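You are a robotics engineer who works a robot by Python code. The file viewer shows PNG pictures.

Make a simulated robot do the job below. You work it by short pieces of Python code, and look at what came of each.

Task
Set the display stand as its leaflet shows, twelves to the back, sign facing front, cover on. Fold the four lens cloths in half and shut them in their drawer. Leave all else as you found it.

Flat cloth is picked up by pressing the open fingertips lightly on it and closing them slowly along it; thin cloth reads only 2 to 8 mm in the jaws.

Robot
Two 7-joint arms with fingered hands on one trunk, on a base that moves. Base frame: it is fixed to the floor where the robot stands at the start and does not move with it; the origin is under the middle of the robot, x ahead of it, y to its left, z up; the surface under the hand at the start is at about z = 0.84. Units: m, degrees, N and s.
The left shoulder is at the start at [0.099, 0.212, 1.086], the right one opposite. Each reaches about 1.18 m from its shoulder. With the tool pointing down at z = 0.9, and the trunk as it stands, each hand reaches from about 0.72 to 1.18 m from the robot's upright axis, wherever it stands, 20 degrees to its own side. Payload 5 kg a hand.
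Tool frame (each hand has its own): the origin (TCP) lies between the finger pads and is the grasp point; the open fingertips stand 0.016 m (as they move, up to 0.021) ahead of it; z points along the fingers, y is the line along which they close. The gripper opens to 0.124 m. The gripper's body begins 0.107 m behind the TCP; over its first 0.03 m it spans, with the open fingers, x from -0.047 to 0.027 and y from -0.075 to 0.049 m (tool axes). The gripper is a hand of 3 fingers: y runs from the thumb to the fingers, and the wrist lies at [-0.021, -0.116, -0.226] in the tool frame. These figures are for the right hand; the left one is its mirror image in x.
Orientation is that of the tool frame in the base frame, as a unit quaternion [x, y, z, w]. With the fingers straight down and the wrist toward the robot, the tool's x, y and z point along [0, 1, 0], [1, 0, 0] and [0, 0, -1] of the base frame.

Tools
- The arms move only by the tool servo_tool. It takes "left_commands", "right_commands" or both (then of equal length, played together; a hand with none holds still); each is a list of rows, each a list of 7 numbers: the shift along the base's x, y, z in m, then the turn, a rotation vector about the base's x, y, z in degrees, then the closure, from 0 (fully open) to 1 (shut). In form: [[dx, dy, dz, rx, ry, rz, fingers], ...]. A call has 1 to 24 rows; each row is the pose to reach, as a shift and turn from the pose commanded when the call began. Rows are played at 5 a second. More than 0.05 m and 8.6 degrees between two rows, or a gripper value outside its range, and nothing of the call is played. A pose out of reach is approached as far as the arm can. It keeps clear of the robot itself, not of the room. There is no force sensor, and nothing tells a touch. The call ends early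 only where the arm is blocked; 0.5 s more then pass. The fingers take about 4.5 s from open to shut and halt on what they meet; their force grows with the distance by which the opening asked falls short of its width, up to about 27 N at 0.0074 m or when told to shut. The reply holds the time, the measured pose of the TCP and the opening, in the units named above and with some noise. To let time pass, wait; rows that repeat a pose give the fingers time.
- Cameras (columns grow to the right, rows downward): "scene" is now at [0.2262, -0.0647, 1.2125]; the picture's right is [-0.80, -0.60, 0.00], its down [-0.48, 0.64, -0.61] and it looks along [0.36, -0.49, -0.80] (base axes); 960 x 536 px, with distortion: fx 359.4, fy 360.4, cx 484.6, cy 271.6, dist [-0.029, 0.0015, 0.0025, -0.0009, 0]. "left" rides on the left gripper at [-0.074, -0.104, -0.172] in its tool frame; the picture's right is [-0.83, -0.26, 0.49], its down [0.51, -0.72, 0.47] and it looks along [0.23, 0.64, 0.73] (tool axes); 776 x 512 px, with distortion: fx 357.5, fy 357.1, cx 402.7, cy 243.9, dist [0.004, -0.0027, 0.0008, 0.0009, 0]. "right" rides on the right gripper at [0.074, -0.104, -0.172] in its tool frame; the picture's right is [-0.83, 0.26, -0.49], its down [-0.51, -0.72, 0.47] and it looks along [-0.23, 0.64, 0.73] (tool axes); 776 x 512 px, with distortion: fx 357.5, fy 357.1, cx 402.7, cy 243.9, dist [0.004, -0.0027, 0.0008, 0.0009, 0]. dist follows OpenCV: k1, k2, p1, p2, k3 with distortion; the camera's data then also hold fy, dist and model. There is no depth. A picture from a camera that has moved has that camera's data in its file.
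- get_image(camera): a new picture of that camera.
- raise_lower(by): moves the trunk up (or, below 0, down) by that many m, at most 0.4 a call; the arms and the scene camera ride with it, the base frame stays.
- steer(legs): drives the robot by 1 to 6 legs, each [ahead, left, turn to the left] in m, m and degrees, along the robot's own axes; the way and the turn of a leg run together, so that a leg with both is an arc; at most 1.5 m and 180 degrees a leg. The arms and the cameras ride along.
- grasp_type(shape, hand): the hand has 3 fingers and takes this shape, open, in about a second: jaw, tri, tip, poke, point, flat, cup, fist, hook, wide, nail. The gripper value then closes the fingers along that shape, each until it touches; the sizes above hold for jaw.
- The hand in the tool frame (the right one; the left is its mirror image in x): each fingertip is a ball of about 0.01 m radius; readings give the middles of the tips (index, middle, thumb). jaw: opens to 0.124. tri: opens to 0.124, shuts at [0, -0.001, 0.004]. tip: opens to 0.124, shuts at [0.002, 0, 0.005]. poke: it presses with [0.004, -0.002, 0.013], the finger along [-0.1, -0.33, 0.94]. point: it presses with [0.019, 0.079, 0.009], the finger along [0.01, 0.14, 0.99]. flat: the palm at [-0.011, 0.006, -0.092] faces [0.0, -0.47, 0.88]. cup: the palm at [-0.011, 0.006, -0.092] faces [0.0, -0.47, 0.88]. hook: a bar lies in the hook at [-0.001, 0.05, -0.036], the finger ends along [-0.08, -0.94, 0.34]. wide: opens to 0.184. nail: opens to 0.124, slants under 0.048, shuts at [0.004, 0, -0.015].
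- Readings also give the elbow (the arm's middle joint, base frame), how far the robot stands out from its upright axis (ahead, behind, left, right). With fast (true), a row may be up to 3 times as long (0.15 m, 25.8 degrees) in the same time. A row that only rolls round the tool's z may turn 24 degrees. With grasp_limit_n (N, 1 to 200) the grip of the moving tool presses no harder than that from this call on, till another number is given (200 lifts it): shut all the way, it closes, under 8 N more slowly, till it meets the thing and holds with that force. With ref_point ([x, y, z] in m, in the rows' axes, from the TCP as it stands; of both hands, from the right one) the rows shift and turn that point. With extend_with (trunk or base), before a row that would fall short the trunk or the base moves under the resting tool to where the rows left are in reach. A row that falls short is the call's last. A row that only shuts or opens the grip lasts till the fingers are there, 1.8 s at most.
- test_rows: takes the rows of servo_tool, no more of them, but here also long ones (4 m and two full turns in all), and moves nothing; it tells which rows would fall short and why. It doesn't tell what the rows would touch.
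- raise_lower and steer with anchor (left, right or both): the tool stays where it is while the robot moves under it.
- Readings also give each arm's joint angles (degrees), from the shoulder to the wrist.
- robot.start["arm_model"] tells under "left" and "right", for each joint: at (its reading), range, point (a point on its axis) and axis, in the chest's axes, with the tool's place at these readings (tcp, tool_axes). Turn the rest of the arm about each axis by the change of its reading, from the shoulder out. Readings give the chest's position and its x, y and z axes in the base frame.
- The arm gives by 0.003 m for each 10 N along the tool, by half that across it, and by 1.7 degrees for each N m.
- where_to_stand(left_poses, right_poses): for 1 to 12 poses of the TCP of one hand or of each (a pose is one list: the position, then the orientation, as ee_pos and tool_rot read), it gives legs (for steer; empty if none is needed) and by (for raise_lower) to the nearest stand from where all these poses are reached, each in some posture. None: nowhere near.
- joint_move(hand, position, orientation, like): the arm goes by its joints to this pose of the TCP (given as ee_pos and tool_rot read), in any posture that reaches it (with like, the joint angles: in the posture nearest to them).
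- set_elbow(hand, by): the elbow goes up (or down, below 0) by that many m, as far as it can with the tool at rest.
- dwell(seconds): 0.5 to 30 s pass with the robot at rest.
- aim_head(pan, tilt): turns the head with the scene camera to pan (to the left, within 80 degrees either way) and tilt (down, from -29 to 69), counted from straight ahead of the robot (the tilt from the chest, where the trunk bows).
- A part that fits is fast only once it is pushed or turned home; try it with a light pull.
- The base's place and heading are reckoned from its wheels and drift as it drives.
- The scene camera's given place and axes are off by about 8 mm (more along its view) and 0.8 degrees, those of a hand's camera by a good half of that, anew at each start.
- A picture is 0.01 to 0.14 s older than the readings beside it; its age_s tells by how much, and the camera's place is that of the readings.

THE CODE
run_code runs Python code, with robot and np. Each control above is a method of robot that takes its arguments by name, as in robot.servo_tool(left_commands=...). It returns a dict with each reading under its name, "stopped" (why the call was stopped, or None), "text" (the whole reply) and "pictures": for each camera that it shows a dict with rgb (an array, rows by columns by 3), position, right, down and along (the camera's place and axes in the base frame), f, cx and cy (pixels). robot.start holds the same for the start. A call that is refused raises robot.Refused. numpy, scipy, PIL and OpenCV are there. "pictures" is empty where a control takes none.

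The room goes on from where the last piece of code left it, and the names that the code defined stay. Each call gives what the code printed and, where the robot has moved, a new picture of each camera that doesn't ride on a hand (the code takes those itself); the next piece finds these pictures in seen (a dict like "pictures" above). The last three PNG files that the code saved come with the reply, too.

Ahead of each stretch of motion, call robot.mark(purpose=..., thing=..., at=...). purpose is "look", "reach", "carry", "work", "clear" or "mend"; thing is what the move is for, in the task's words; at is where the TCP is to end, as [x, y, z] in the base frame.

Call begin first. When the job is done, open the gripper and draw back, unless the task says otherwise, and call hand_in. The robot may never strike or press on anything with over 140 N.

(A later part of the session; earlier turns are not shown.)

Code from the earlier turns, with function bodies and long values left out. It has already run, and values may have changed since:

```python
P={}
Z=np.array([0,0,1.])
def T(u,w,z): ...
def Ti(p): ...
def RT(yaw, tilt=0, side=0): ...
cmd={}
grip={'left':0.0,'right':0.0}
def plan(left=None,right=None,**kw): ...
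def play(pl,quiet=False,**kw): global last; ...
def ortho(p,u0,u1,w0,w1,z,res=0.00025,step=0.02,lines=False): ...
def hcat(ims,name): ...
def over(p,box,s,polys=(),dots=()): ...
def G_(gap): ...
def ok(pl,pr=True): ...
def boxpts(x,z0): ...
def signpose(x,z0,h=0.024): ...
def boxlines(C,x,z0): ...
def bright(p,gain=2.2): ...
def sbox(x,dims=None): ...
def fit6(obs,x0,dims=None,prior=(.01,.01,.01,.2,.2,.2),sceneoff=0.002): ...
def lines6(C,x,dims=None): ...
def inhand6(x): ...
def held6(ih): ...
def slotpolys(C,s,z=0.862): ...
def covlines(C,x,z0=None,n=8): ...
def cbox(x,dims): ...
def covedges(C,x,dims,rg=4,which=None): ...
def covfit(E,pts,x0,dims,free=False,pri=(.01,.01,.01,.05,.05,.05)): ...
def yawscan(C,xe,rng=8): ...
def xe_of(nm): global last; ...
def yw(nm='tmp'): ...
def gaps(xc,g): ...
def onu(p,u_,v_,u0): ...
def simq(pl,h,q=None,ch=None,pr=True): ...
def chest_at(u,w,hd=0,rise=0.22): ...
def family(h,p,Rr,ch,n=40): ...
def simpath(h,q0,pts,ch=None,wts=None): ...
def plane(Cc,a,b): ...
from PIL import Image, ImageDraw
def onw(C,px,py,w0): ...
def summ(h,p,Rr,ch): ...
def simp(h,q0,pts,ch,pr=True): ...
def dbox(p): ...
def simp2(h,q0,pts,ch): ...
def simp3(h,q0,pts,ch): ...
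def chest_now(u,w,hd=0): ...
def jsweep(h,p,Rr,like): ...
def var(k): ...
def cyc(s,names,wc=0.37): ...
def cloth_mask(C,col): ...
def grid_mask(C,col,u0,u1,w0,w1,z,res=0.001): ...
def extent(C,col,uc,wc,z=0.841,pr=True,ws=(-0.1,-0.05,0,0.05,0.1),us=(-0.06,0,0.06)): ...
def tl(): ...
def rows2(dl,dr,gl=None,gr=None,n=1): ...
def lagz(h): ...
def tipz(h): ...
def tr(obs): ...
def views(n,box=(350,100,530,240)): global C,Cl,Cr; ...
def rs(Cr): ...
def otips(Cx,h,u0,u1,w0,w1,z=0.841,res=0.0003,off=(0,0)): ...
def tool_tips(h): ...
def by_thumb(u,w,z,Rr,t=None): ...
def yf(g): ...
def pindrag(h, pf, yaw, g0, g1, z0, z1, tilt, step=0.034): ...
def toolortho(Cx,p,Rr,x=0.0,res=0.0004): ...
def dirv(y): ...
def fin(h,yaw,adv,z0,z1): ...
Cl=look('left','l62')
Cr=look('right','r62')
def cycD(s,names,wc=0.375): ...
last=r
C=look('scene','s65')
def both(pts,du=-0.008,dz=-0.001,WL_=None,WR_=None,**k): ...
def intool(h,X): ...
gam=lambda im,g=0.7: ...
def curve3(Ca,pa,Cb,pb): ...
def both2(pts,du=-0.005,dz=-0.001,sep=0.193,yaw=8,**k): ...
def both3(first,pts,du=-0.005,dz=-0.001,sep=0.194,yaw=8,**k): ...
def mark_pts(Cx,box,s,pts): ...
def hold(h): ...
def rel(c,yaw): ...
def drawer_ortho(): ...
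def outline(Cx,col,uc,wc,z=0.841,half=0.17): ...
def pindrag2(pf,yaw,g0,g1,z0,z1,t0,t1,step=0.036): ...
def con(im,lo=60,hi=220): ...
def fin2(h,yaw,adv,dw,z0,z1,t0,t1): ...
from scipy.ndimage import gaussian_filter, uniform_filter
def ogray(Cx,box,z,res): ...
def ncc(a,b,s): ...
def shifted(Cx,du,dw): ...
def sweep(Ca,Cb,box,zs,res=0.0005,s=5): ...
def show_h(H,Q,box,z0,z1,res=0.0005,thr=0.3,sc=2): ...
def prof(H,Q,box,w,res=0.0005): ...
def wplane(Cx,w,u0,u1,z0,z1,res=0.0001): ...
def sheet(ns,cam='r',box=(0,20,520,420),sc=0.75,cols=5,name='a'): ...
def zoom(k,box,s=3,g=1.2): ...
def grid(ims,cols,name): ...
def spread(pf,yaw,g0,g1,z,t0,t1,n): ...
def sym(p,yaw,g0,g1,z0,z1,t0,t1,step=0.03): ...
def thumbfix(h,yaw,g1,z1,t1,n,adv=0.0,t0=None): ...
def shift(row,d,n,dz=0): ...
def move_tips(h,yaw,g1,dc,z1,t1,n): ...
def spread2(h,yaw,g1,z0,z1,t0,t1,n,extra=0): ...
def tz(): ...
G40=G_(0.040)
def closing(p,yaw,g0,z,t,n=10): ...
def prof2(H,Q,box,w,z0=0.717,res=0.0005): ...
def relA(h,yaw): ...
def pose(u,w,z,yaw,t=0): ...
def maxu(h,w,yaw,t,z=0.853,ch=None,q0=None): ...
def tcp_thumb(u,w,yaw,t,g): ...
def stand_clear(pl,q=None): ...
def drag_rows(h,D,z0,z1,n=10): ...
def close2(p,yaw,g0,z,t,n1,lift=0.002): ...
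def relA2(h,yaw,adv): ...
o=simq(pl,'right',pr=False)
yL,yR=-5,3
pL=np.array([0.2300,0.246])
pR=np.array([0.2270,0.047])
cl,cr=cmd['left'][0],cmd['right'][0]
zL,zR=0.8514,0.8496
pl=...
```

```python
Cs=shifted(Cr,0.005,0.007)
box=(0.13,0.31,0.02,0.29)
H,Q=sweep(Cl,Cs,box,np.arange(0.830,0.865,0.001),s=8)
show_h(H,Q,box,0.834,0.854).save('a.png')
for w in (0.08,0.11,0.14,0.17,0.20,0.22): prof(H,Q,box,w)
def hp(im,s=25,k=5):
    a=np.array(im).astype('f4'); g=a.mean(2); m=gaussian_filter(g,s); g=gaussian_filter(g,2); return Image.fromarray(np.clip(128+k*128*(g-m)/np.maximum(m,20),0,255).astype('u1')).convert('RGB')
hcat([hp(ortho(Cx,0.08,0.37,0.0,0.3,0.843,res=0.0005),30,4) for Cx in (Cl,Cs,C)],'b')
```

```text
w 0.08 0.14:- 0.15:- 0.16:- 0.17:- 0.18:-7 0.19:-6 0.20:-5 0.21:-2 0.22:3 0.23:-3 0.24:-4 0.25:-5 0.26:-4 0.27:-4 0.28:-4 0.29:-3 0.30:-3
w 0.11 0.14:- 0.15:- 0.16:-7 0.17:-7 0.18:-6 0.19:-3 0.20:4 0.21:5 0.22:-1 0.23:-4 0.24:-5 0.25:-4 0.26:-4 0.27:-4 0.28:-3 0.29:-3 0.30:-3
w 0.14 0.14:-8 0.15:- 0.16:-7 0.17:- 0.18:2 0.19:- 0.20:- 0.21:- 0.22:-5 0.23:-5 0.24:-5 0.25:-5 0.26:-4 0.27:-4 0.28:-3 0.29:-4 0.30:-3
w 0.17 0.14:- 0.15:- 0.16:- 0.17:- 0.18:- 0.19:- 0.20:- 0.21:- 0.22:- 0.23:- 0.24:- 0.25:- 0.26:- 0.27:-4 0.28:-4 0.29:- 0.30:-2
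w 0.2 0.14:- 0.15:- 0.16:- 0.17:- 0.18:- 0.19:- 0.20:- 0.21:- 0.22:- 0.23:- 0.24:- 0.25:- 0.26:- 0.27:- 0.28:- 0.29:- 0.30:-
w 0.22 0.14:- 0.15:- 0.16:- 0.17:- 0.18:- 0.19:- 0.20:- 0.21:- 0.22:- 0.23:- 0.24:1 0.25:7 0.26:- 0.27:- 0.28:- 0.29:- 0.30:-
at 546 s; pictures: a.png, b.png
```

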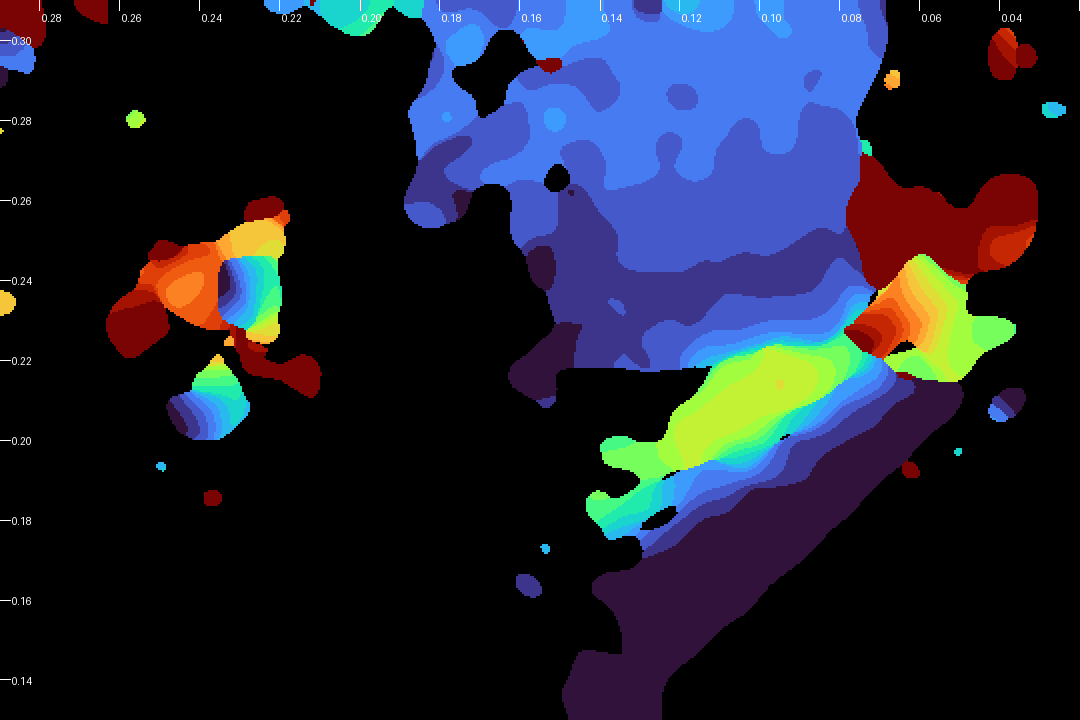

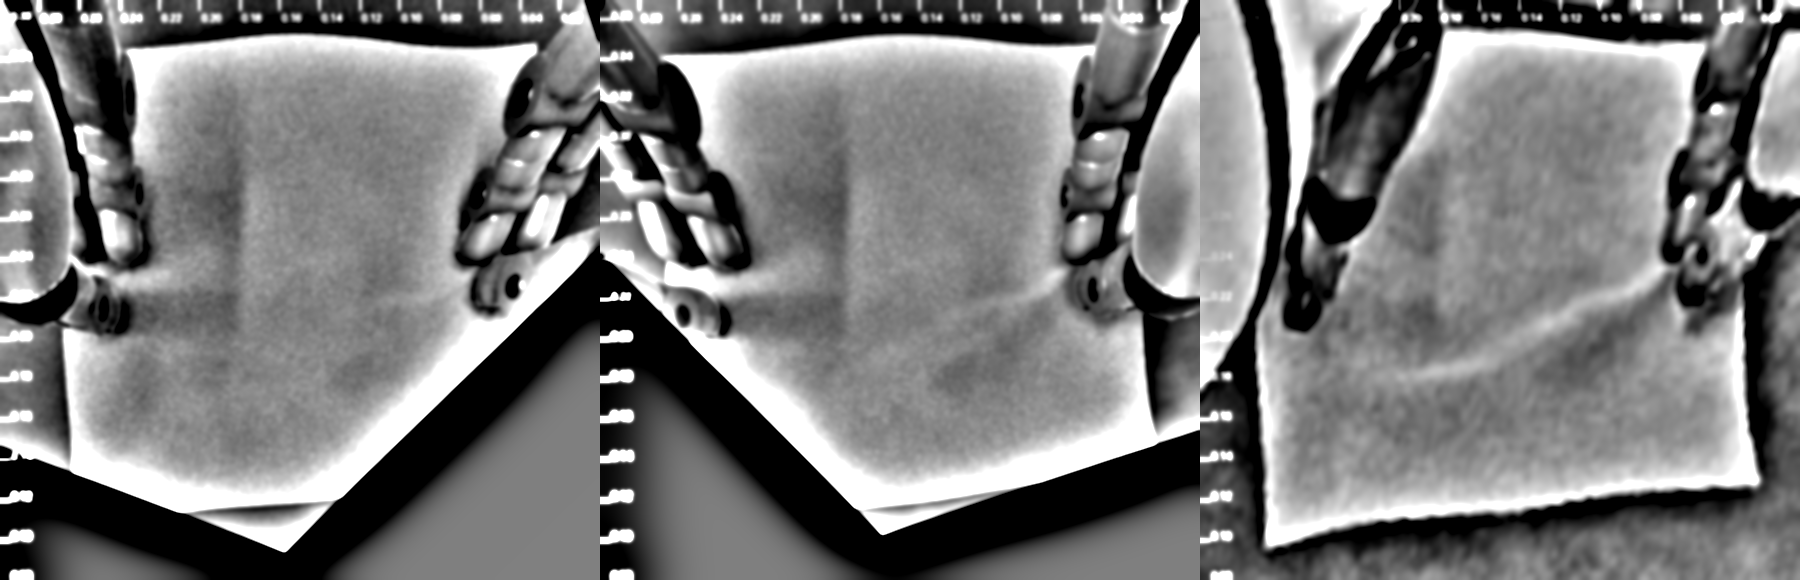

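```python
c0=Ti(cmd['left'][0])[:2]; pt=c0-dirv(yL)*yf(0.87)
L=[]
for g,t,z in ((0.83,3,0.8515),(0.785,4,0.8522),(0.74,4,0.8526),(0.70,3.5,0.8528)):
    p=pt+dirv(yL)*yf(g); L.append((T(*p,z),RT(yL,t),g))
L+=shift(L[-1],(0.022,0),4)
gL=G_(0.046); gR=G_(0.042)
pL=np.array([0.238,0.246]); pR0=pR; pR=np.array([0.2320,0.047]); yR=6
cE=Ti(L[-1][0])[:2]
L+=[(T(*cE,0.862),RT(yL,3),0.70),(T(*(0.6*cE+0.4*pL),0.866),RT(yL,1),0.68),(T(*(0.2*cE+0.8*pL),0.865),RT(yL,0),0.655),(T(*pL,0.862),RT(yL,-0.5),gL),(T(*pL,0.859),RT(yL,-0.5),gL)]
Rr=[(cmd['right'][0],cmd['right'][1],grip['right'])]*7+[(T(*pR0,0.856),RT(3,-0.5),0.85)]+[(T(*(pR0+(pR-pR0)*s),z),RT(3+3*s,-0.5),g) for s,z,g in ((0.3,0.859,0.81),(0.6,0.859,0.77),(0.9,0.859,0.73),(1,0.858,0.69),(1,0.857,gR))]
pl={'left':L,'right':Rr}; print(len(L),len(Rr)); assert ok(pl)
robot.mark(purpose='reach',thing='green lens cloth',at=[float(x) for x in L[-1][0]])
play(pl,quiet=True); tz()
views(130,(440,40,640,200))
Cs=shifted(Cr,0.005,0.007)
grid([zoom('r130',(0,30,280,240),3,1.0),zoom('l130',(496,10,776,220),3,1.0)],2,'b')
hcat([hp(otips(Cl,'left',0.08,0.37,0.0,0.3,0.85,res=0.0005),30,3),hp(otips(Cr,'right',0.08,0.37,0.0,0.3,0.85,res=0.0005),30,3),hp(ortho(C,0.08,0.37,0.0,0.3,0.843,res=0.0005),30,3)],'c')
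for Cx in (C,Cl,Cr): extent(Cx,'green',0.23,0.152,ws=(-0.105,-0.095,-0.05,0,0.05,0.085,0.095),us=(-0.03,0,0.03))
```

```text
13 13
left lag [-1.5  1.6 -0.1] z 0.8589 gap 0.0454 h I,M,T [13.5 13.9 15.4] toolz [5.2 4.8 3.7] tooly [ 32.5  31.5 -33. ] u [0.268  0.2692 0.2036]
right lag [-0.4  0.   1.9] z 0.8589 gap 0.0403 h I,M,T [12.8 14.  14.6] toolz [5.8 4.7 4.5] tooly [ 29.6  30.9 -30.6] u [0.2602 0.2639 0.2011]
  u front/back at w [0.047 0.057 0.102 0.152 0.202 0.237 0.247] [[0.1235, 0.2575], [0.1245, 0.3515], [0.1235, 0.3525], [0.1205, 0.3595], [0.1205, 0.2555], [0.1185, 0.1685], [0.1175, 0.1675]] 
  w right/left [[0.0535, 0.2705], [0.0535, 0.1905], [0.0635, 0.1925]]
  u front/back at w [0.047 0.057 0.102 0.152 0.202 0.237 0.247] [[0.2225, 0.3505], [nan, 0.3505], [nan, 0.3535], [0.1225, 0.3565], [0.1225, 0.3515], [nan, 0.2335], [nan, 0.2605]] 
  w right/left [[nan, 0.2165], [0.0385, 0.2625], [0.0255, 0.2695]]
  u front/back at w [0.047 0.057 0.102 0.152 0.202 0.237 0.247] [[nan, 0.2595], [nan, 0.2565], [0.1195, 0.3495], [0.1155, 0.3505], [nan, 0.3455], [nan, 0.3415], [0.2155, 0.3405]] 
  w right/left [[0.0455, 0.2035], [0.0135, 0.2685], [0.0195, 0.1905]]
at 549 s; pictures: scene, a.png, b.png, c.png
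```

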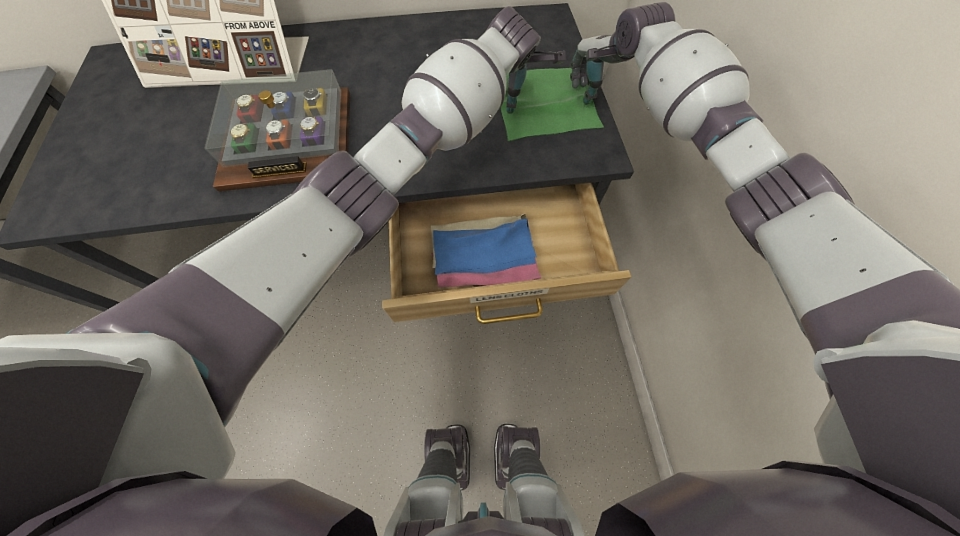

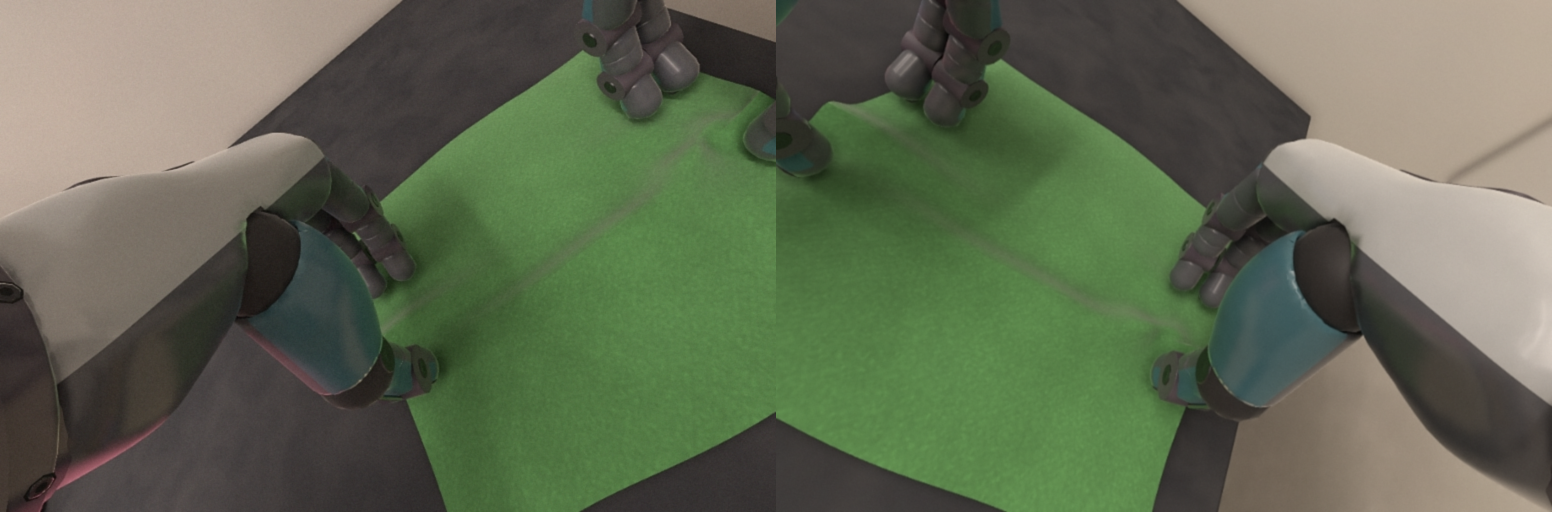

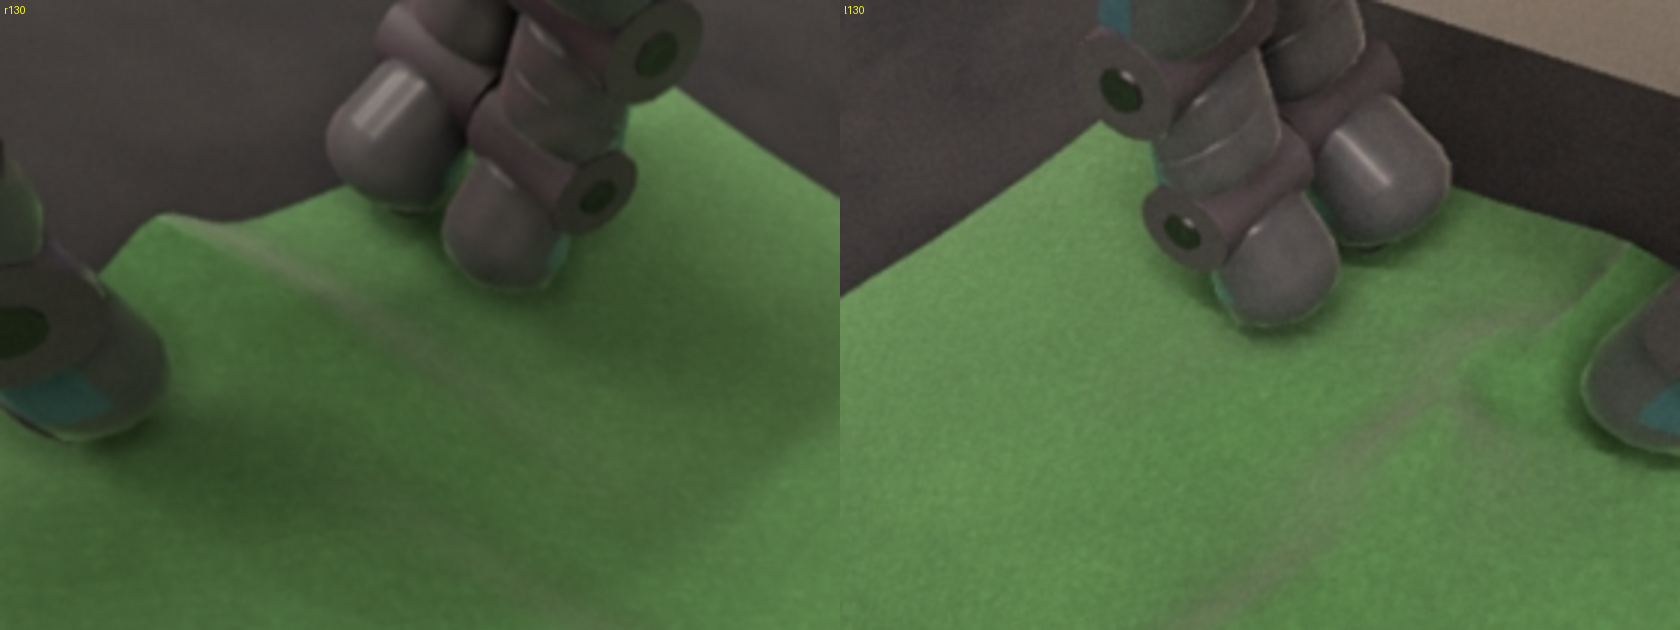

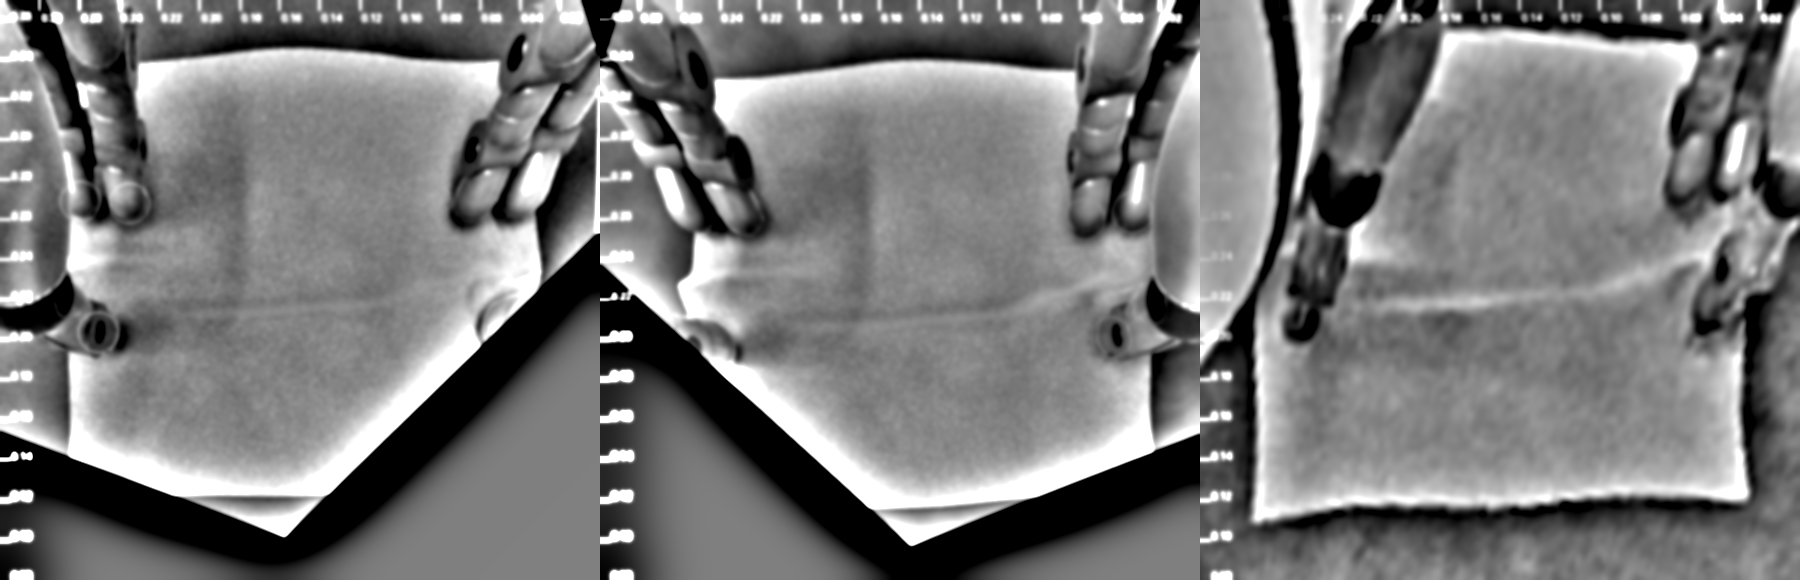

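```python
g0=G_(0.064)
pL0,pR0=pL,pR
pL=np.array([0.2325,0.246]); pR=np.array([0.2300,0.048]); yR=5
zL,zR=0.8519,0.8500
def down(p0,p,yaw,ga,z):
    return [(T(*(p0+(p-p0)*s),zz),RT(yaw,-0.2),ga+(g0-ga)*s) for s,zz in ((0.27,0.859),(0.54,0.859),(0.8,0.858),(1,0.857),(1,0.854),(1,z),(1,z))]
pl={'left':down(pL0,pL,yL,gL,zL)+sym(pL,yL,g0,0.79,zL,zL-0.0004,-0.2,-0.2,0.028),'right':down(pR0,pR,yR,gR,zR)+sym(pR,yR,g0,0.79,zR,zR-0.0004,-0.2,-0.2,0.028)}
assert ok(pl)
robot.mark(purpose='reach',thing='green lens cloth',at=[float(x) for x in pl['left'][-1][0]])
play(pl,quiet=True); tz()
views(131,(440,40,640,200))
grid([zoom('r131',(0,30,280,240),3,1.0),zoom('l131',(496,10,776,220),3,1.0)],2,'b')
for Cx in (C,Cl,Cr): extent(Cx,'green',0.23,0.152,ws=(-0.105,-0.095,-0.05,0,0.05,0.085,0.095),us=(-0.03,0,0.03))
```

```text
left lag [-1.8  0.9  2.3] z 0.8538 gap 0.0230 h I,M,T [ 9.5  9.2 11.3] toolz [4.2 4.5 2.6] tooly [ 20.9  20.8 -19.2] u [0.2508 0.2528 0.2116]
right lag [-1.  -0.1  2.7] z 0.8523 gap 0.0234 h I,M,T [10.   8.7 11.3] toolz [2.2 3.6 1. ] tooly [ 15.3  22.  -13.1] u [0.2435 0.2523 0.2159]
  u front/back at w [0.047 0.057 0.102 0.152 0.202 0.237 0.247] [[0.1435, 0.2045], [0.1445, 0.3265], [0.1405, 0.3325], [0.1305, 0.3355], [0.1275, 0.1825], [0.1225, 0.3225], [0.1235, 0.1535]] 
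  w right/left [[0.0355, 0.1575], [0.0885, 0.1665], [0.0655, 0.1525]]
  u front/back at w [0.047 0.057 0.102 0.152 0.202 0.237 0.247] [[nan, 0.2485], [nan, 0.3255], [nan, 0.3295], [0.1335, 0.3355], [0.1295, 0.3345], [nan, 0.1985], [nan, 0.1965]] 
  w right/left [[nan, 0.2735], [0.0615, 0.2095], [0.0685, 0.2045]]
  u front/back at w [0.047 0.057 0.102 0.152 0.202 0.237 0.247] [[0.1415, 0.2415], [0.1405, 0.2375], [0.1345, 0.3255], [0.1265, 0.3295], [nan, 0.3265], [0.1835, 0.3265], [nan, nan]] 
  w right/left [[0.0275, 0.1885], [0.0615, 0.2595], [0.0635, 0.1715]]
at 555 s; pictures: scene, a.png, b.png
```

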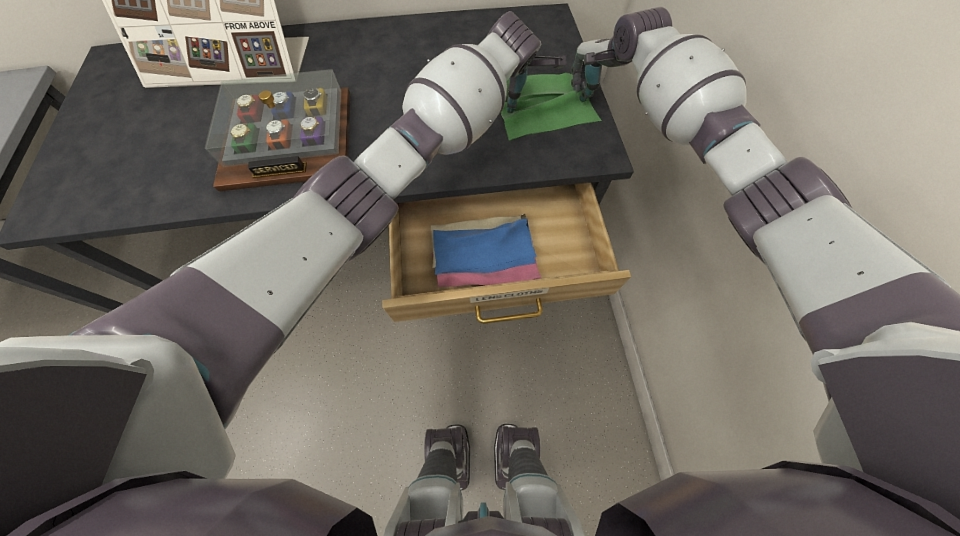

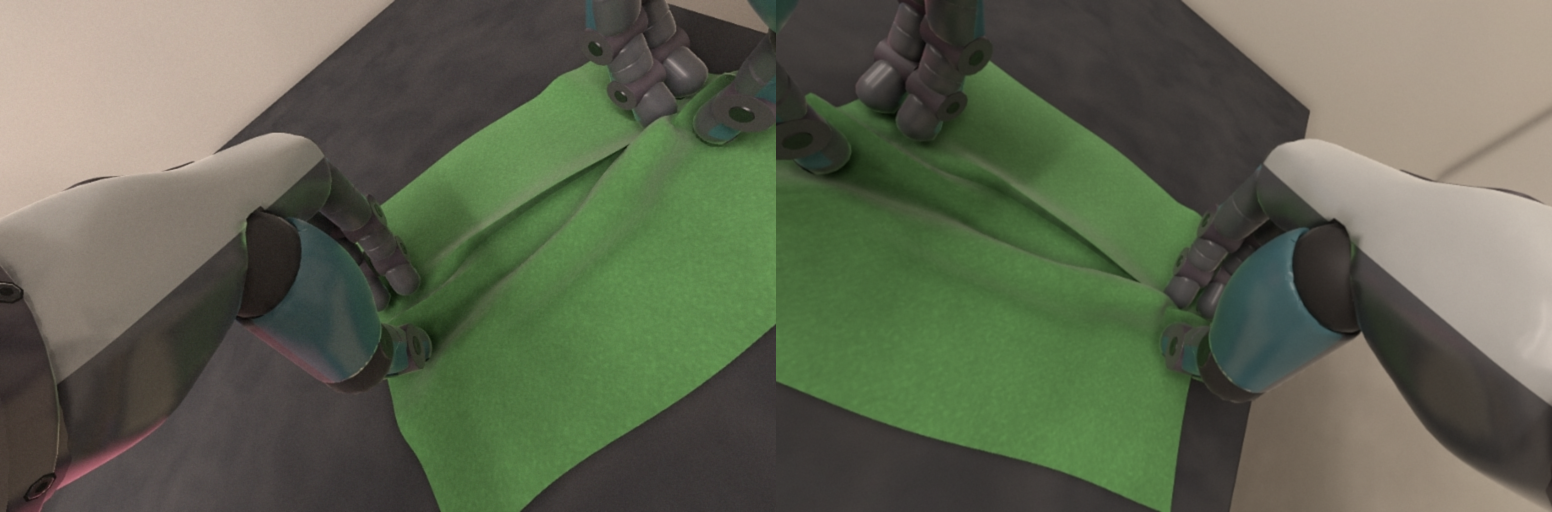

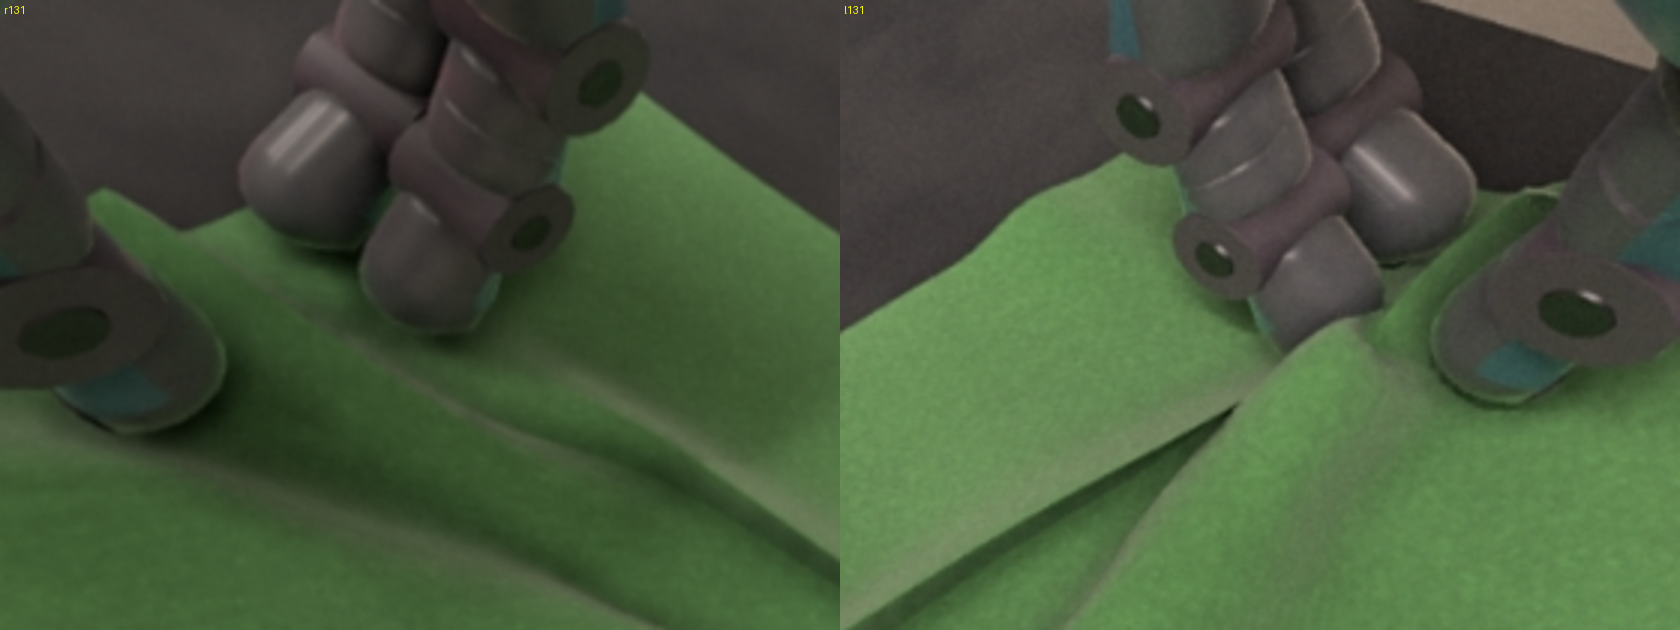

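```python
import inspect
views(132,(330,60,560,240)); tz()
```

```text
left lag [-1.8  0.9  2.3] z 0.8538 gap 0.0230 h I,M,T [ 9.5  9.2 11.3] toolz [4.2 4.5 2.6] tooly [ 20.9  20.8 -19.2] u [0.2508 0.2528 0.2116]
right lag [-1.  -0.1  2.7] z 0.8523 gap 0.0234 h I,M,T [10.   8.7 11.3] toolz [2.2 3.6 1. ] tooly [ 15.3  22.  -13.1] u [0.2435 0.2523 0.2159]
at 555 s; pictures: a.png, b.png
```

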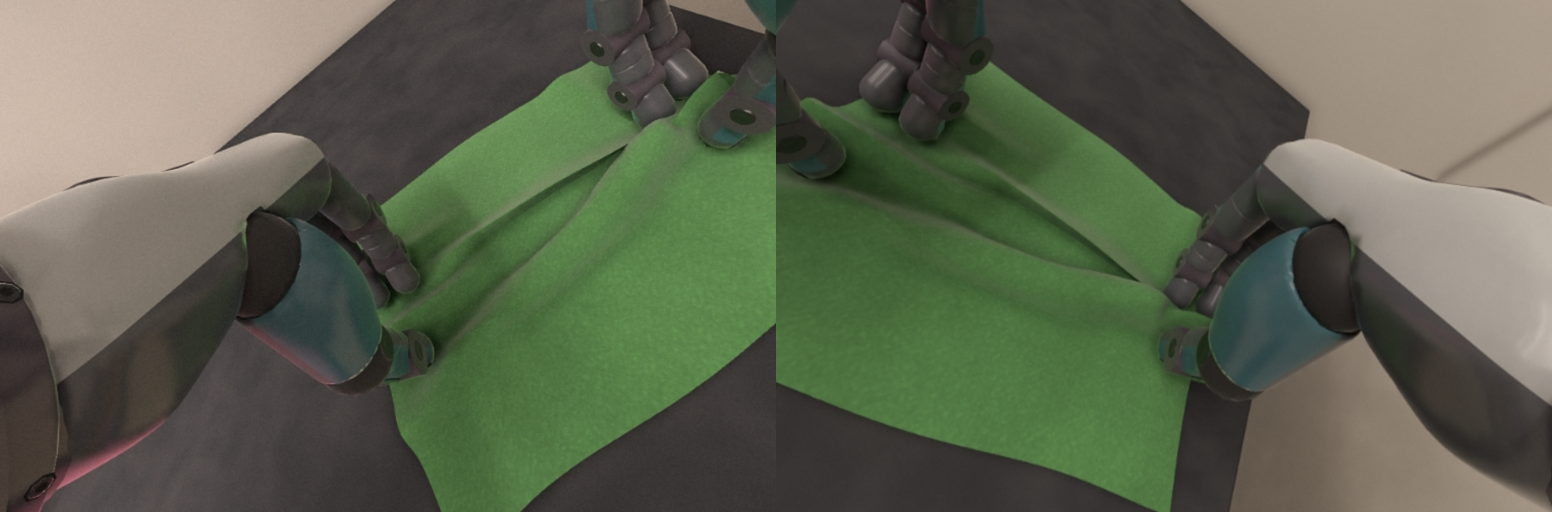

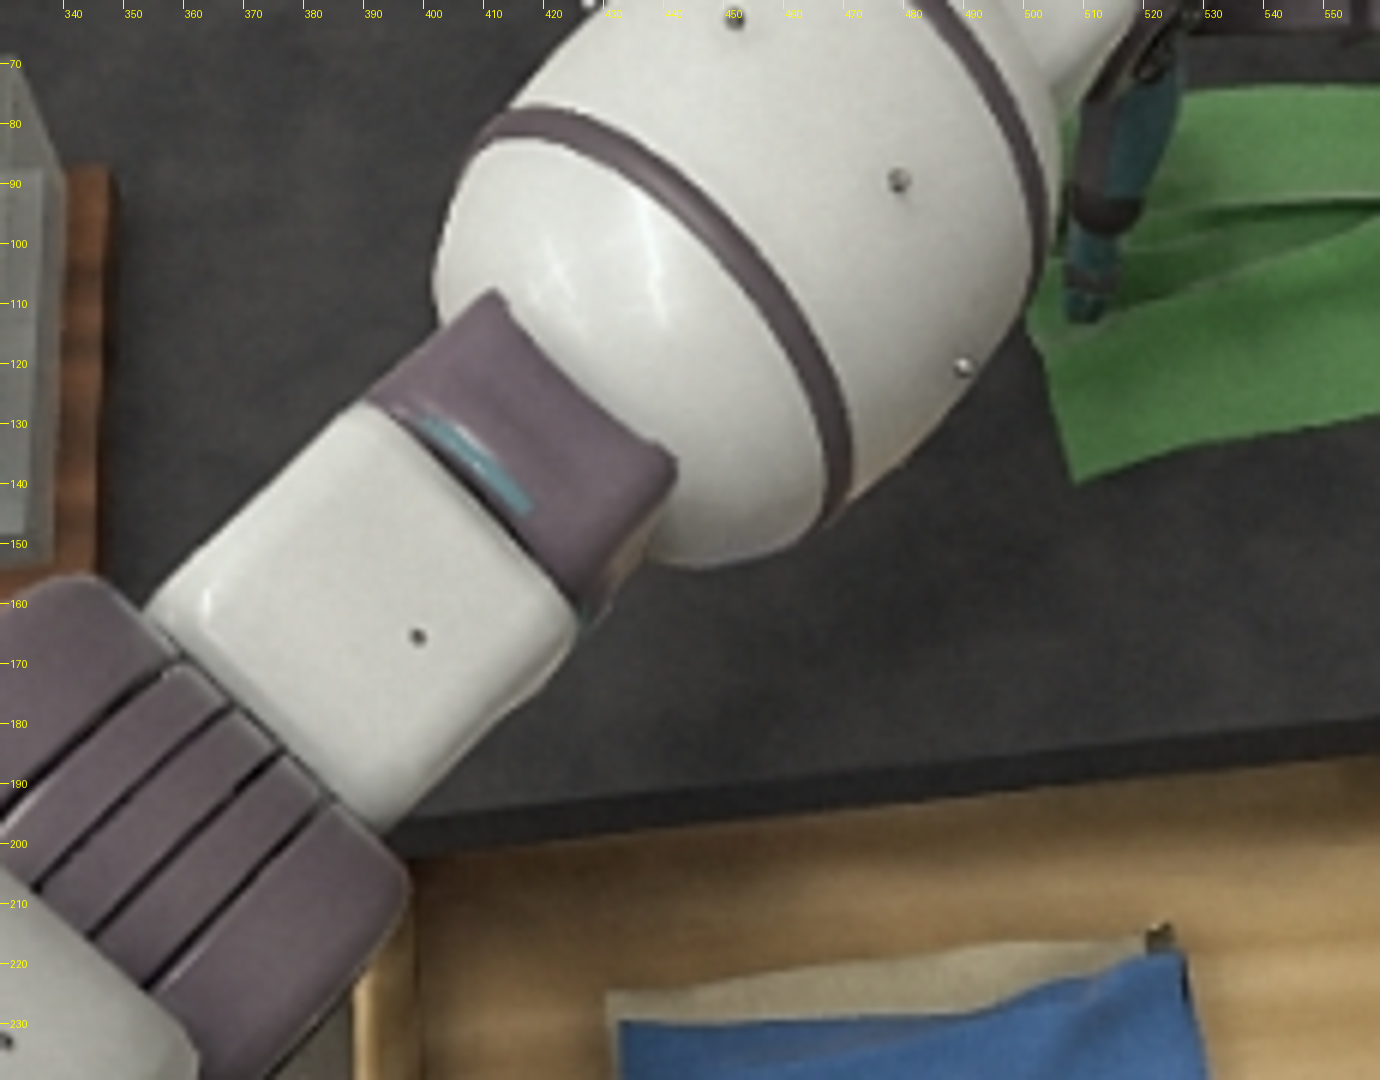

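```python
grid([zoom('l132',(330,170,560,430),4,1.5),zoom('r132',(0,40,230,300),4,1.5)],2,'a')
over(C,(480,50,660,160),8).save('b.png')
print([k for k in P.keys()][-24:])
```

```text
['s125', 'l125', 'r125', 's126', 'l126', 'r126', 's127', 'l127', 'r127', 's128', 'l128', 'r128', 's129', 'l129', 'r129', 's130', 'l130', 'r130', 's131', 'l131', 'r131', 's132', 'l132', 'r132']
at 555 s; pictures: a.png, b.png
```

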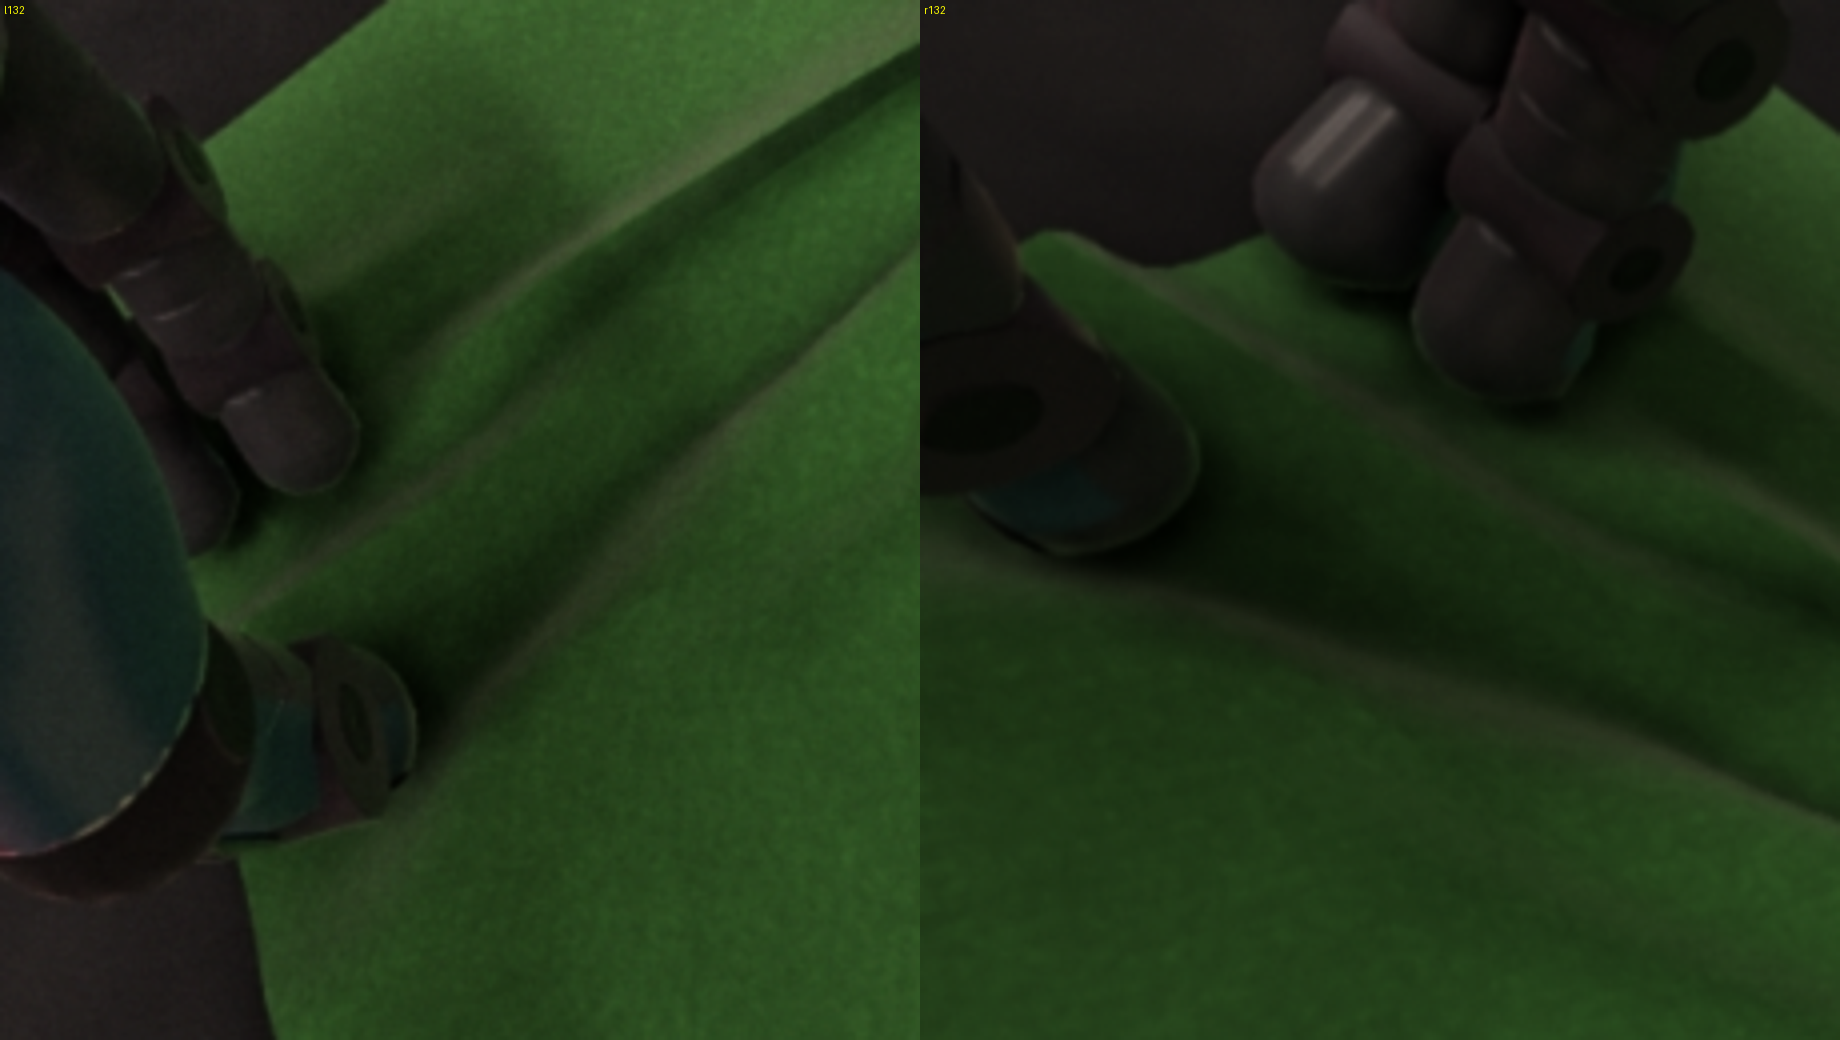

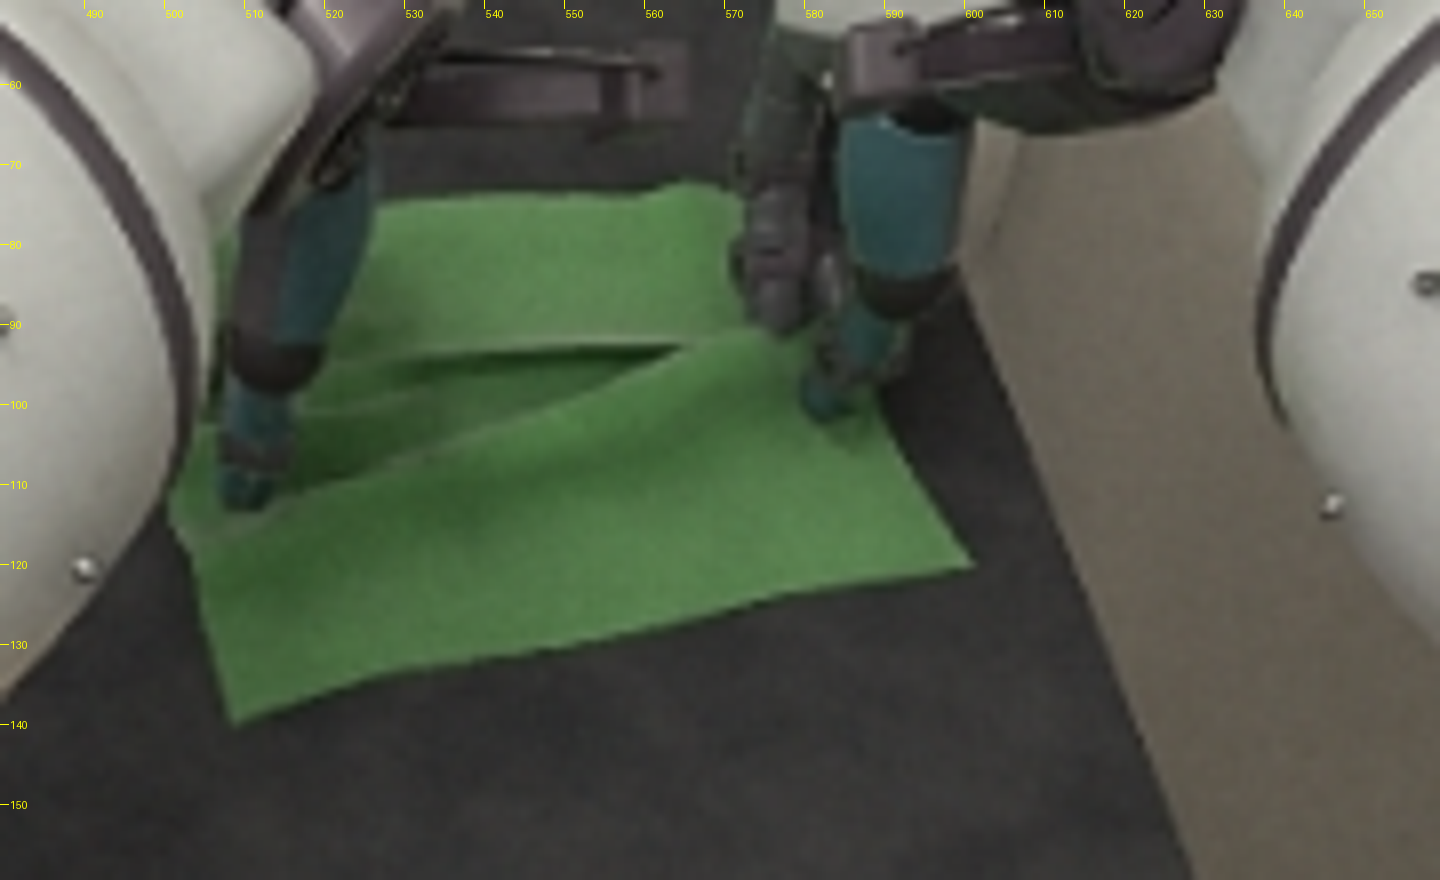

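```python
ks=[k for k in P.keys() if k.startswith('l1') and len(k)==4 and k[1:].isdigit() and int(k[1:])>=108]
print(ks)
grid([zoom(k,(300,150,620,430),1,1.3) for k in ks],6,'a')
```

```text
['l108', 'l109', 'l110', 'l111', 'l112', 'l113', 'l114', 'l115', 'l116', 'l117', 'l118', 'l119', 'l120', 'l121', 'l122', 'l123', 'l124', 'l125', 'l126', 'l127', 'l128', 'l129', 'l130', 'l131', 'l132']
at 555 s; pictures: a.png
```

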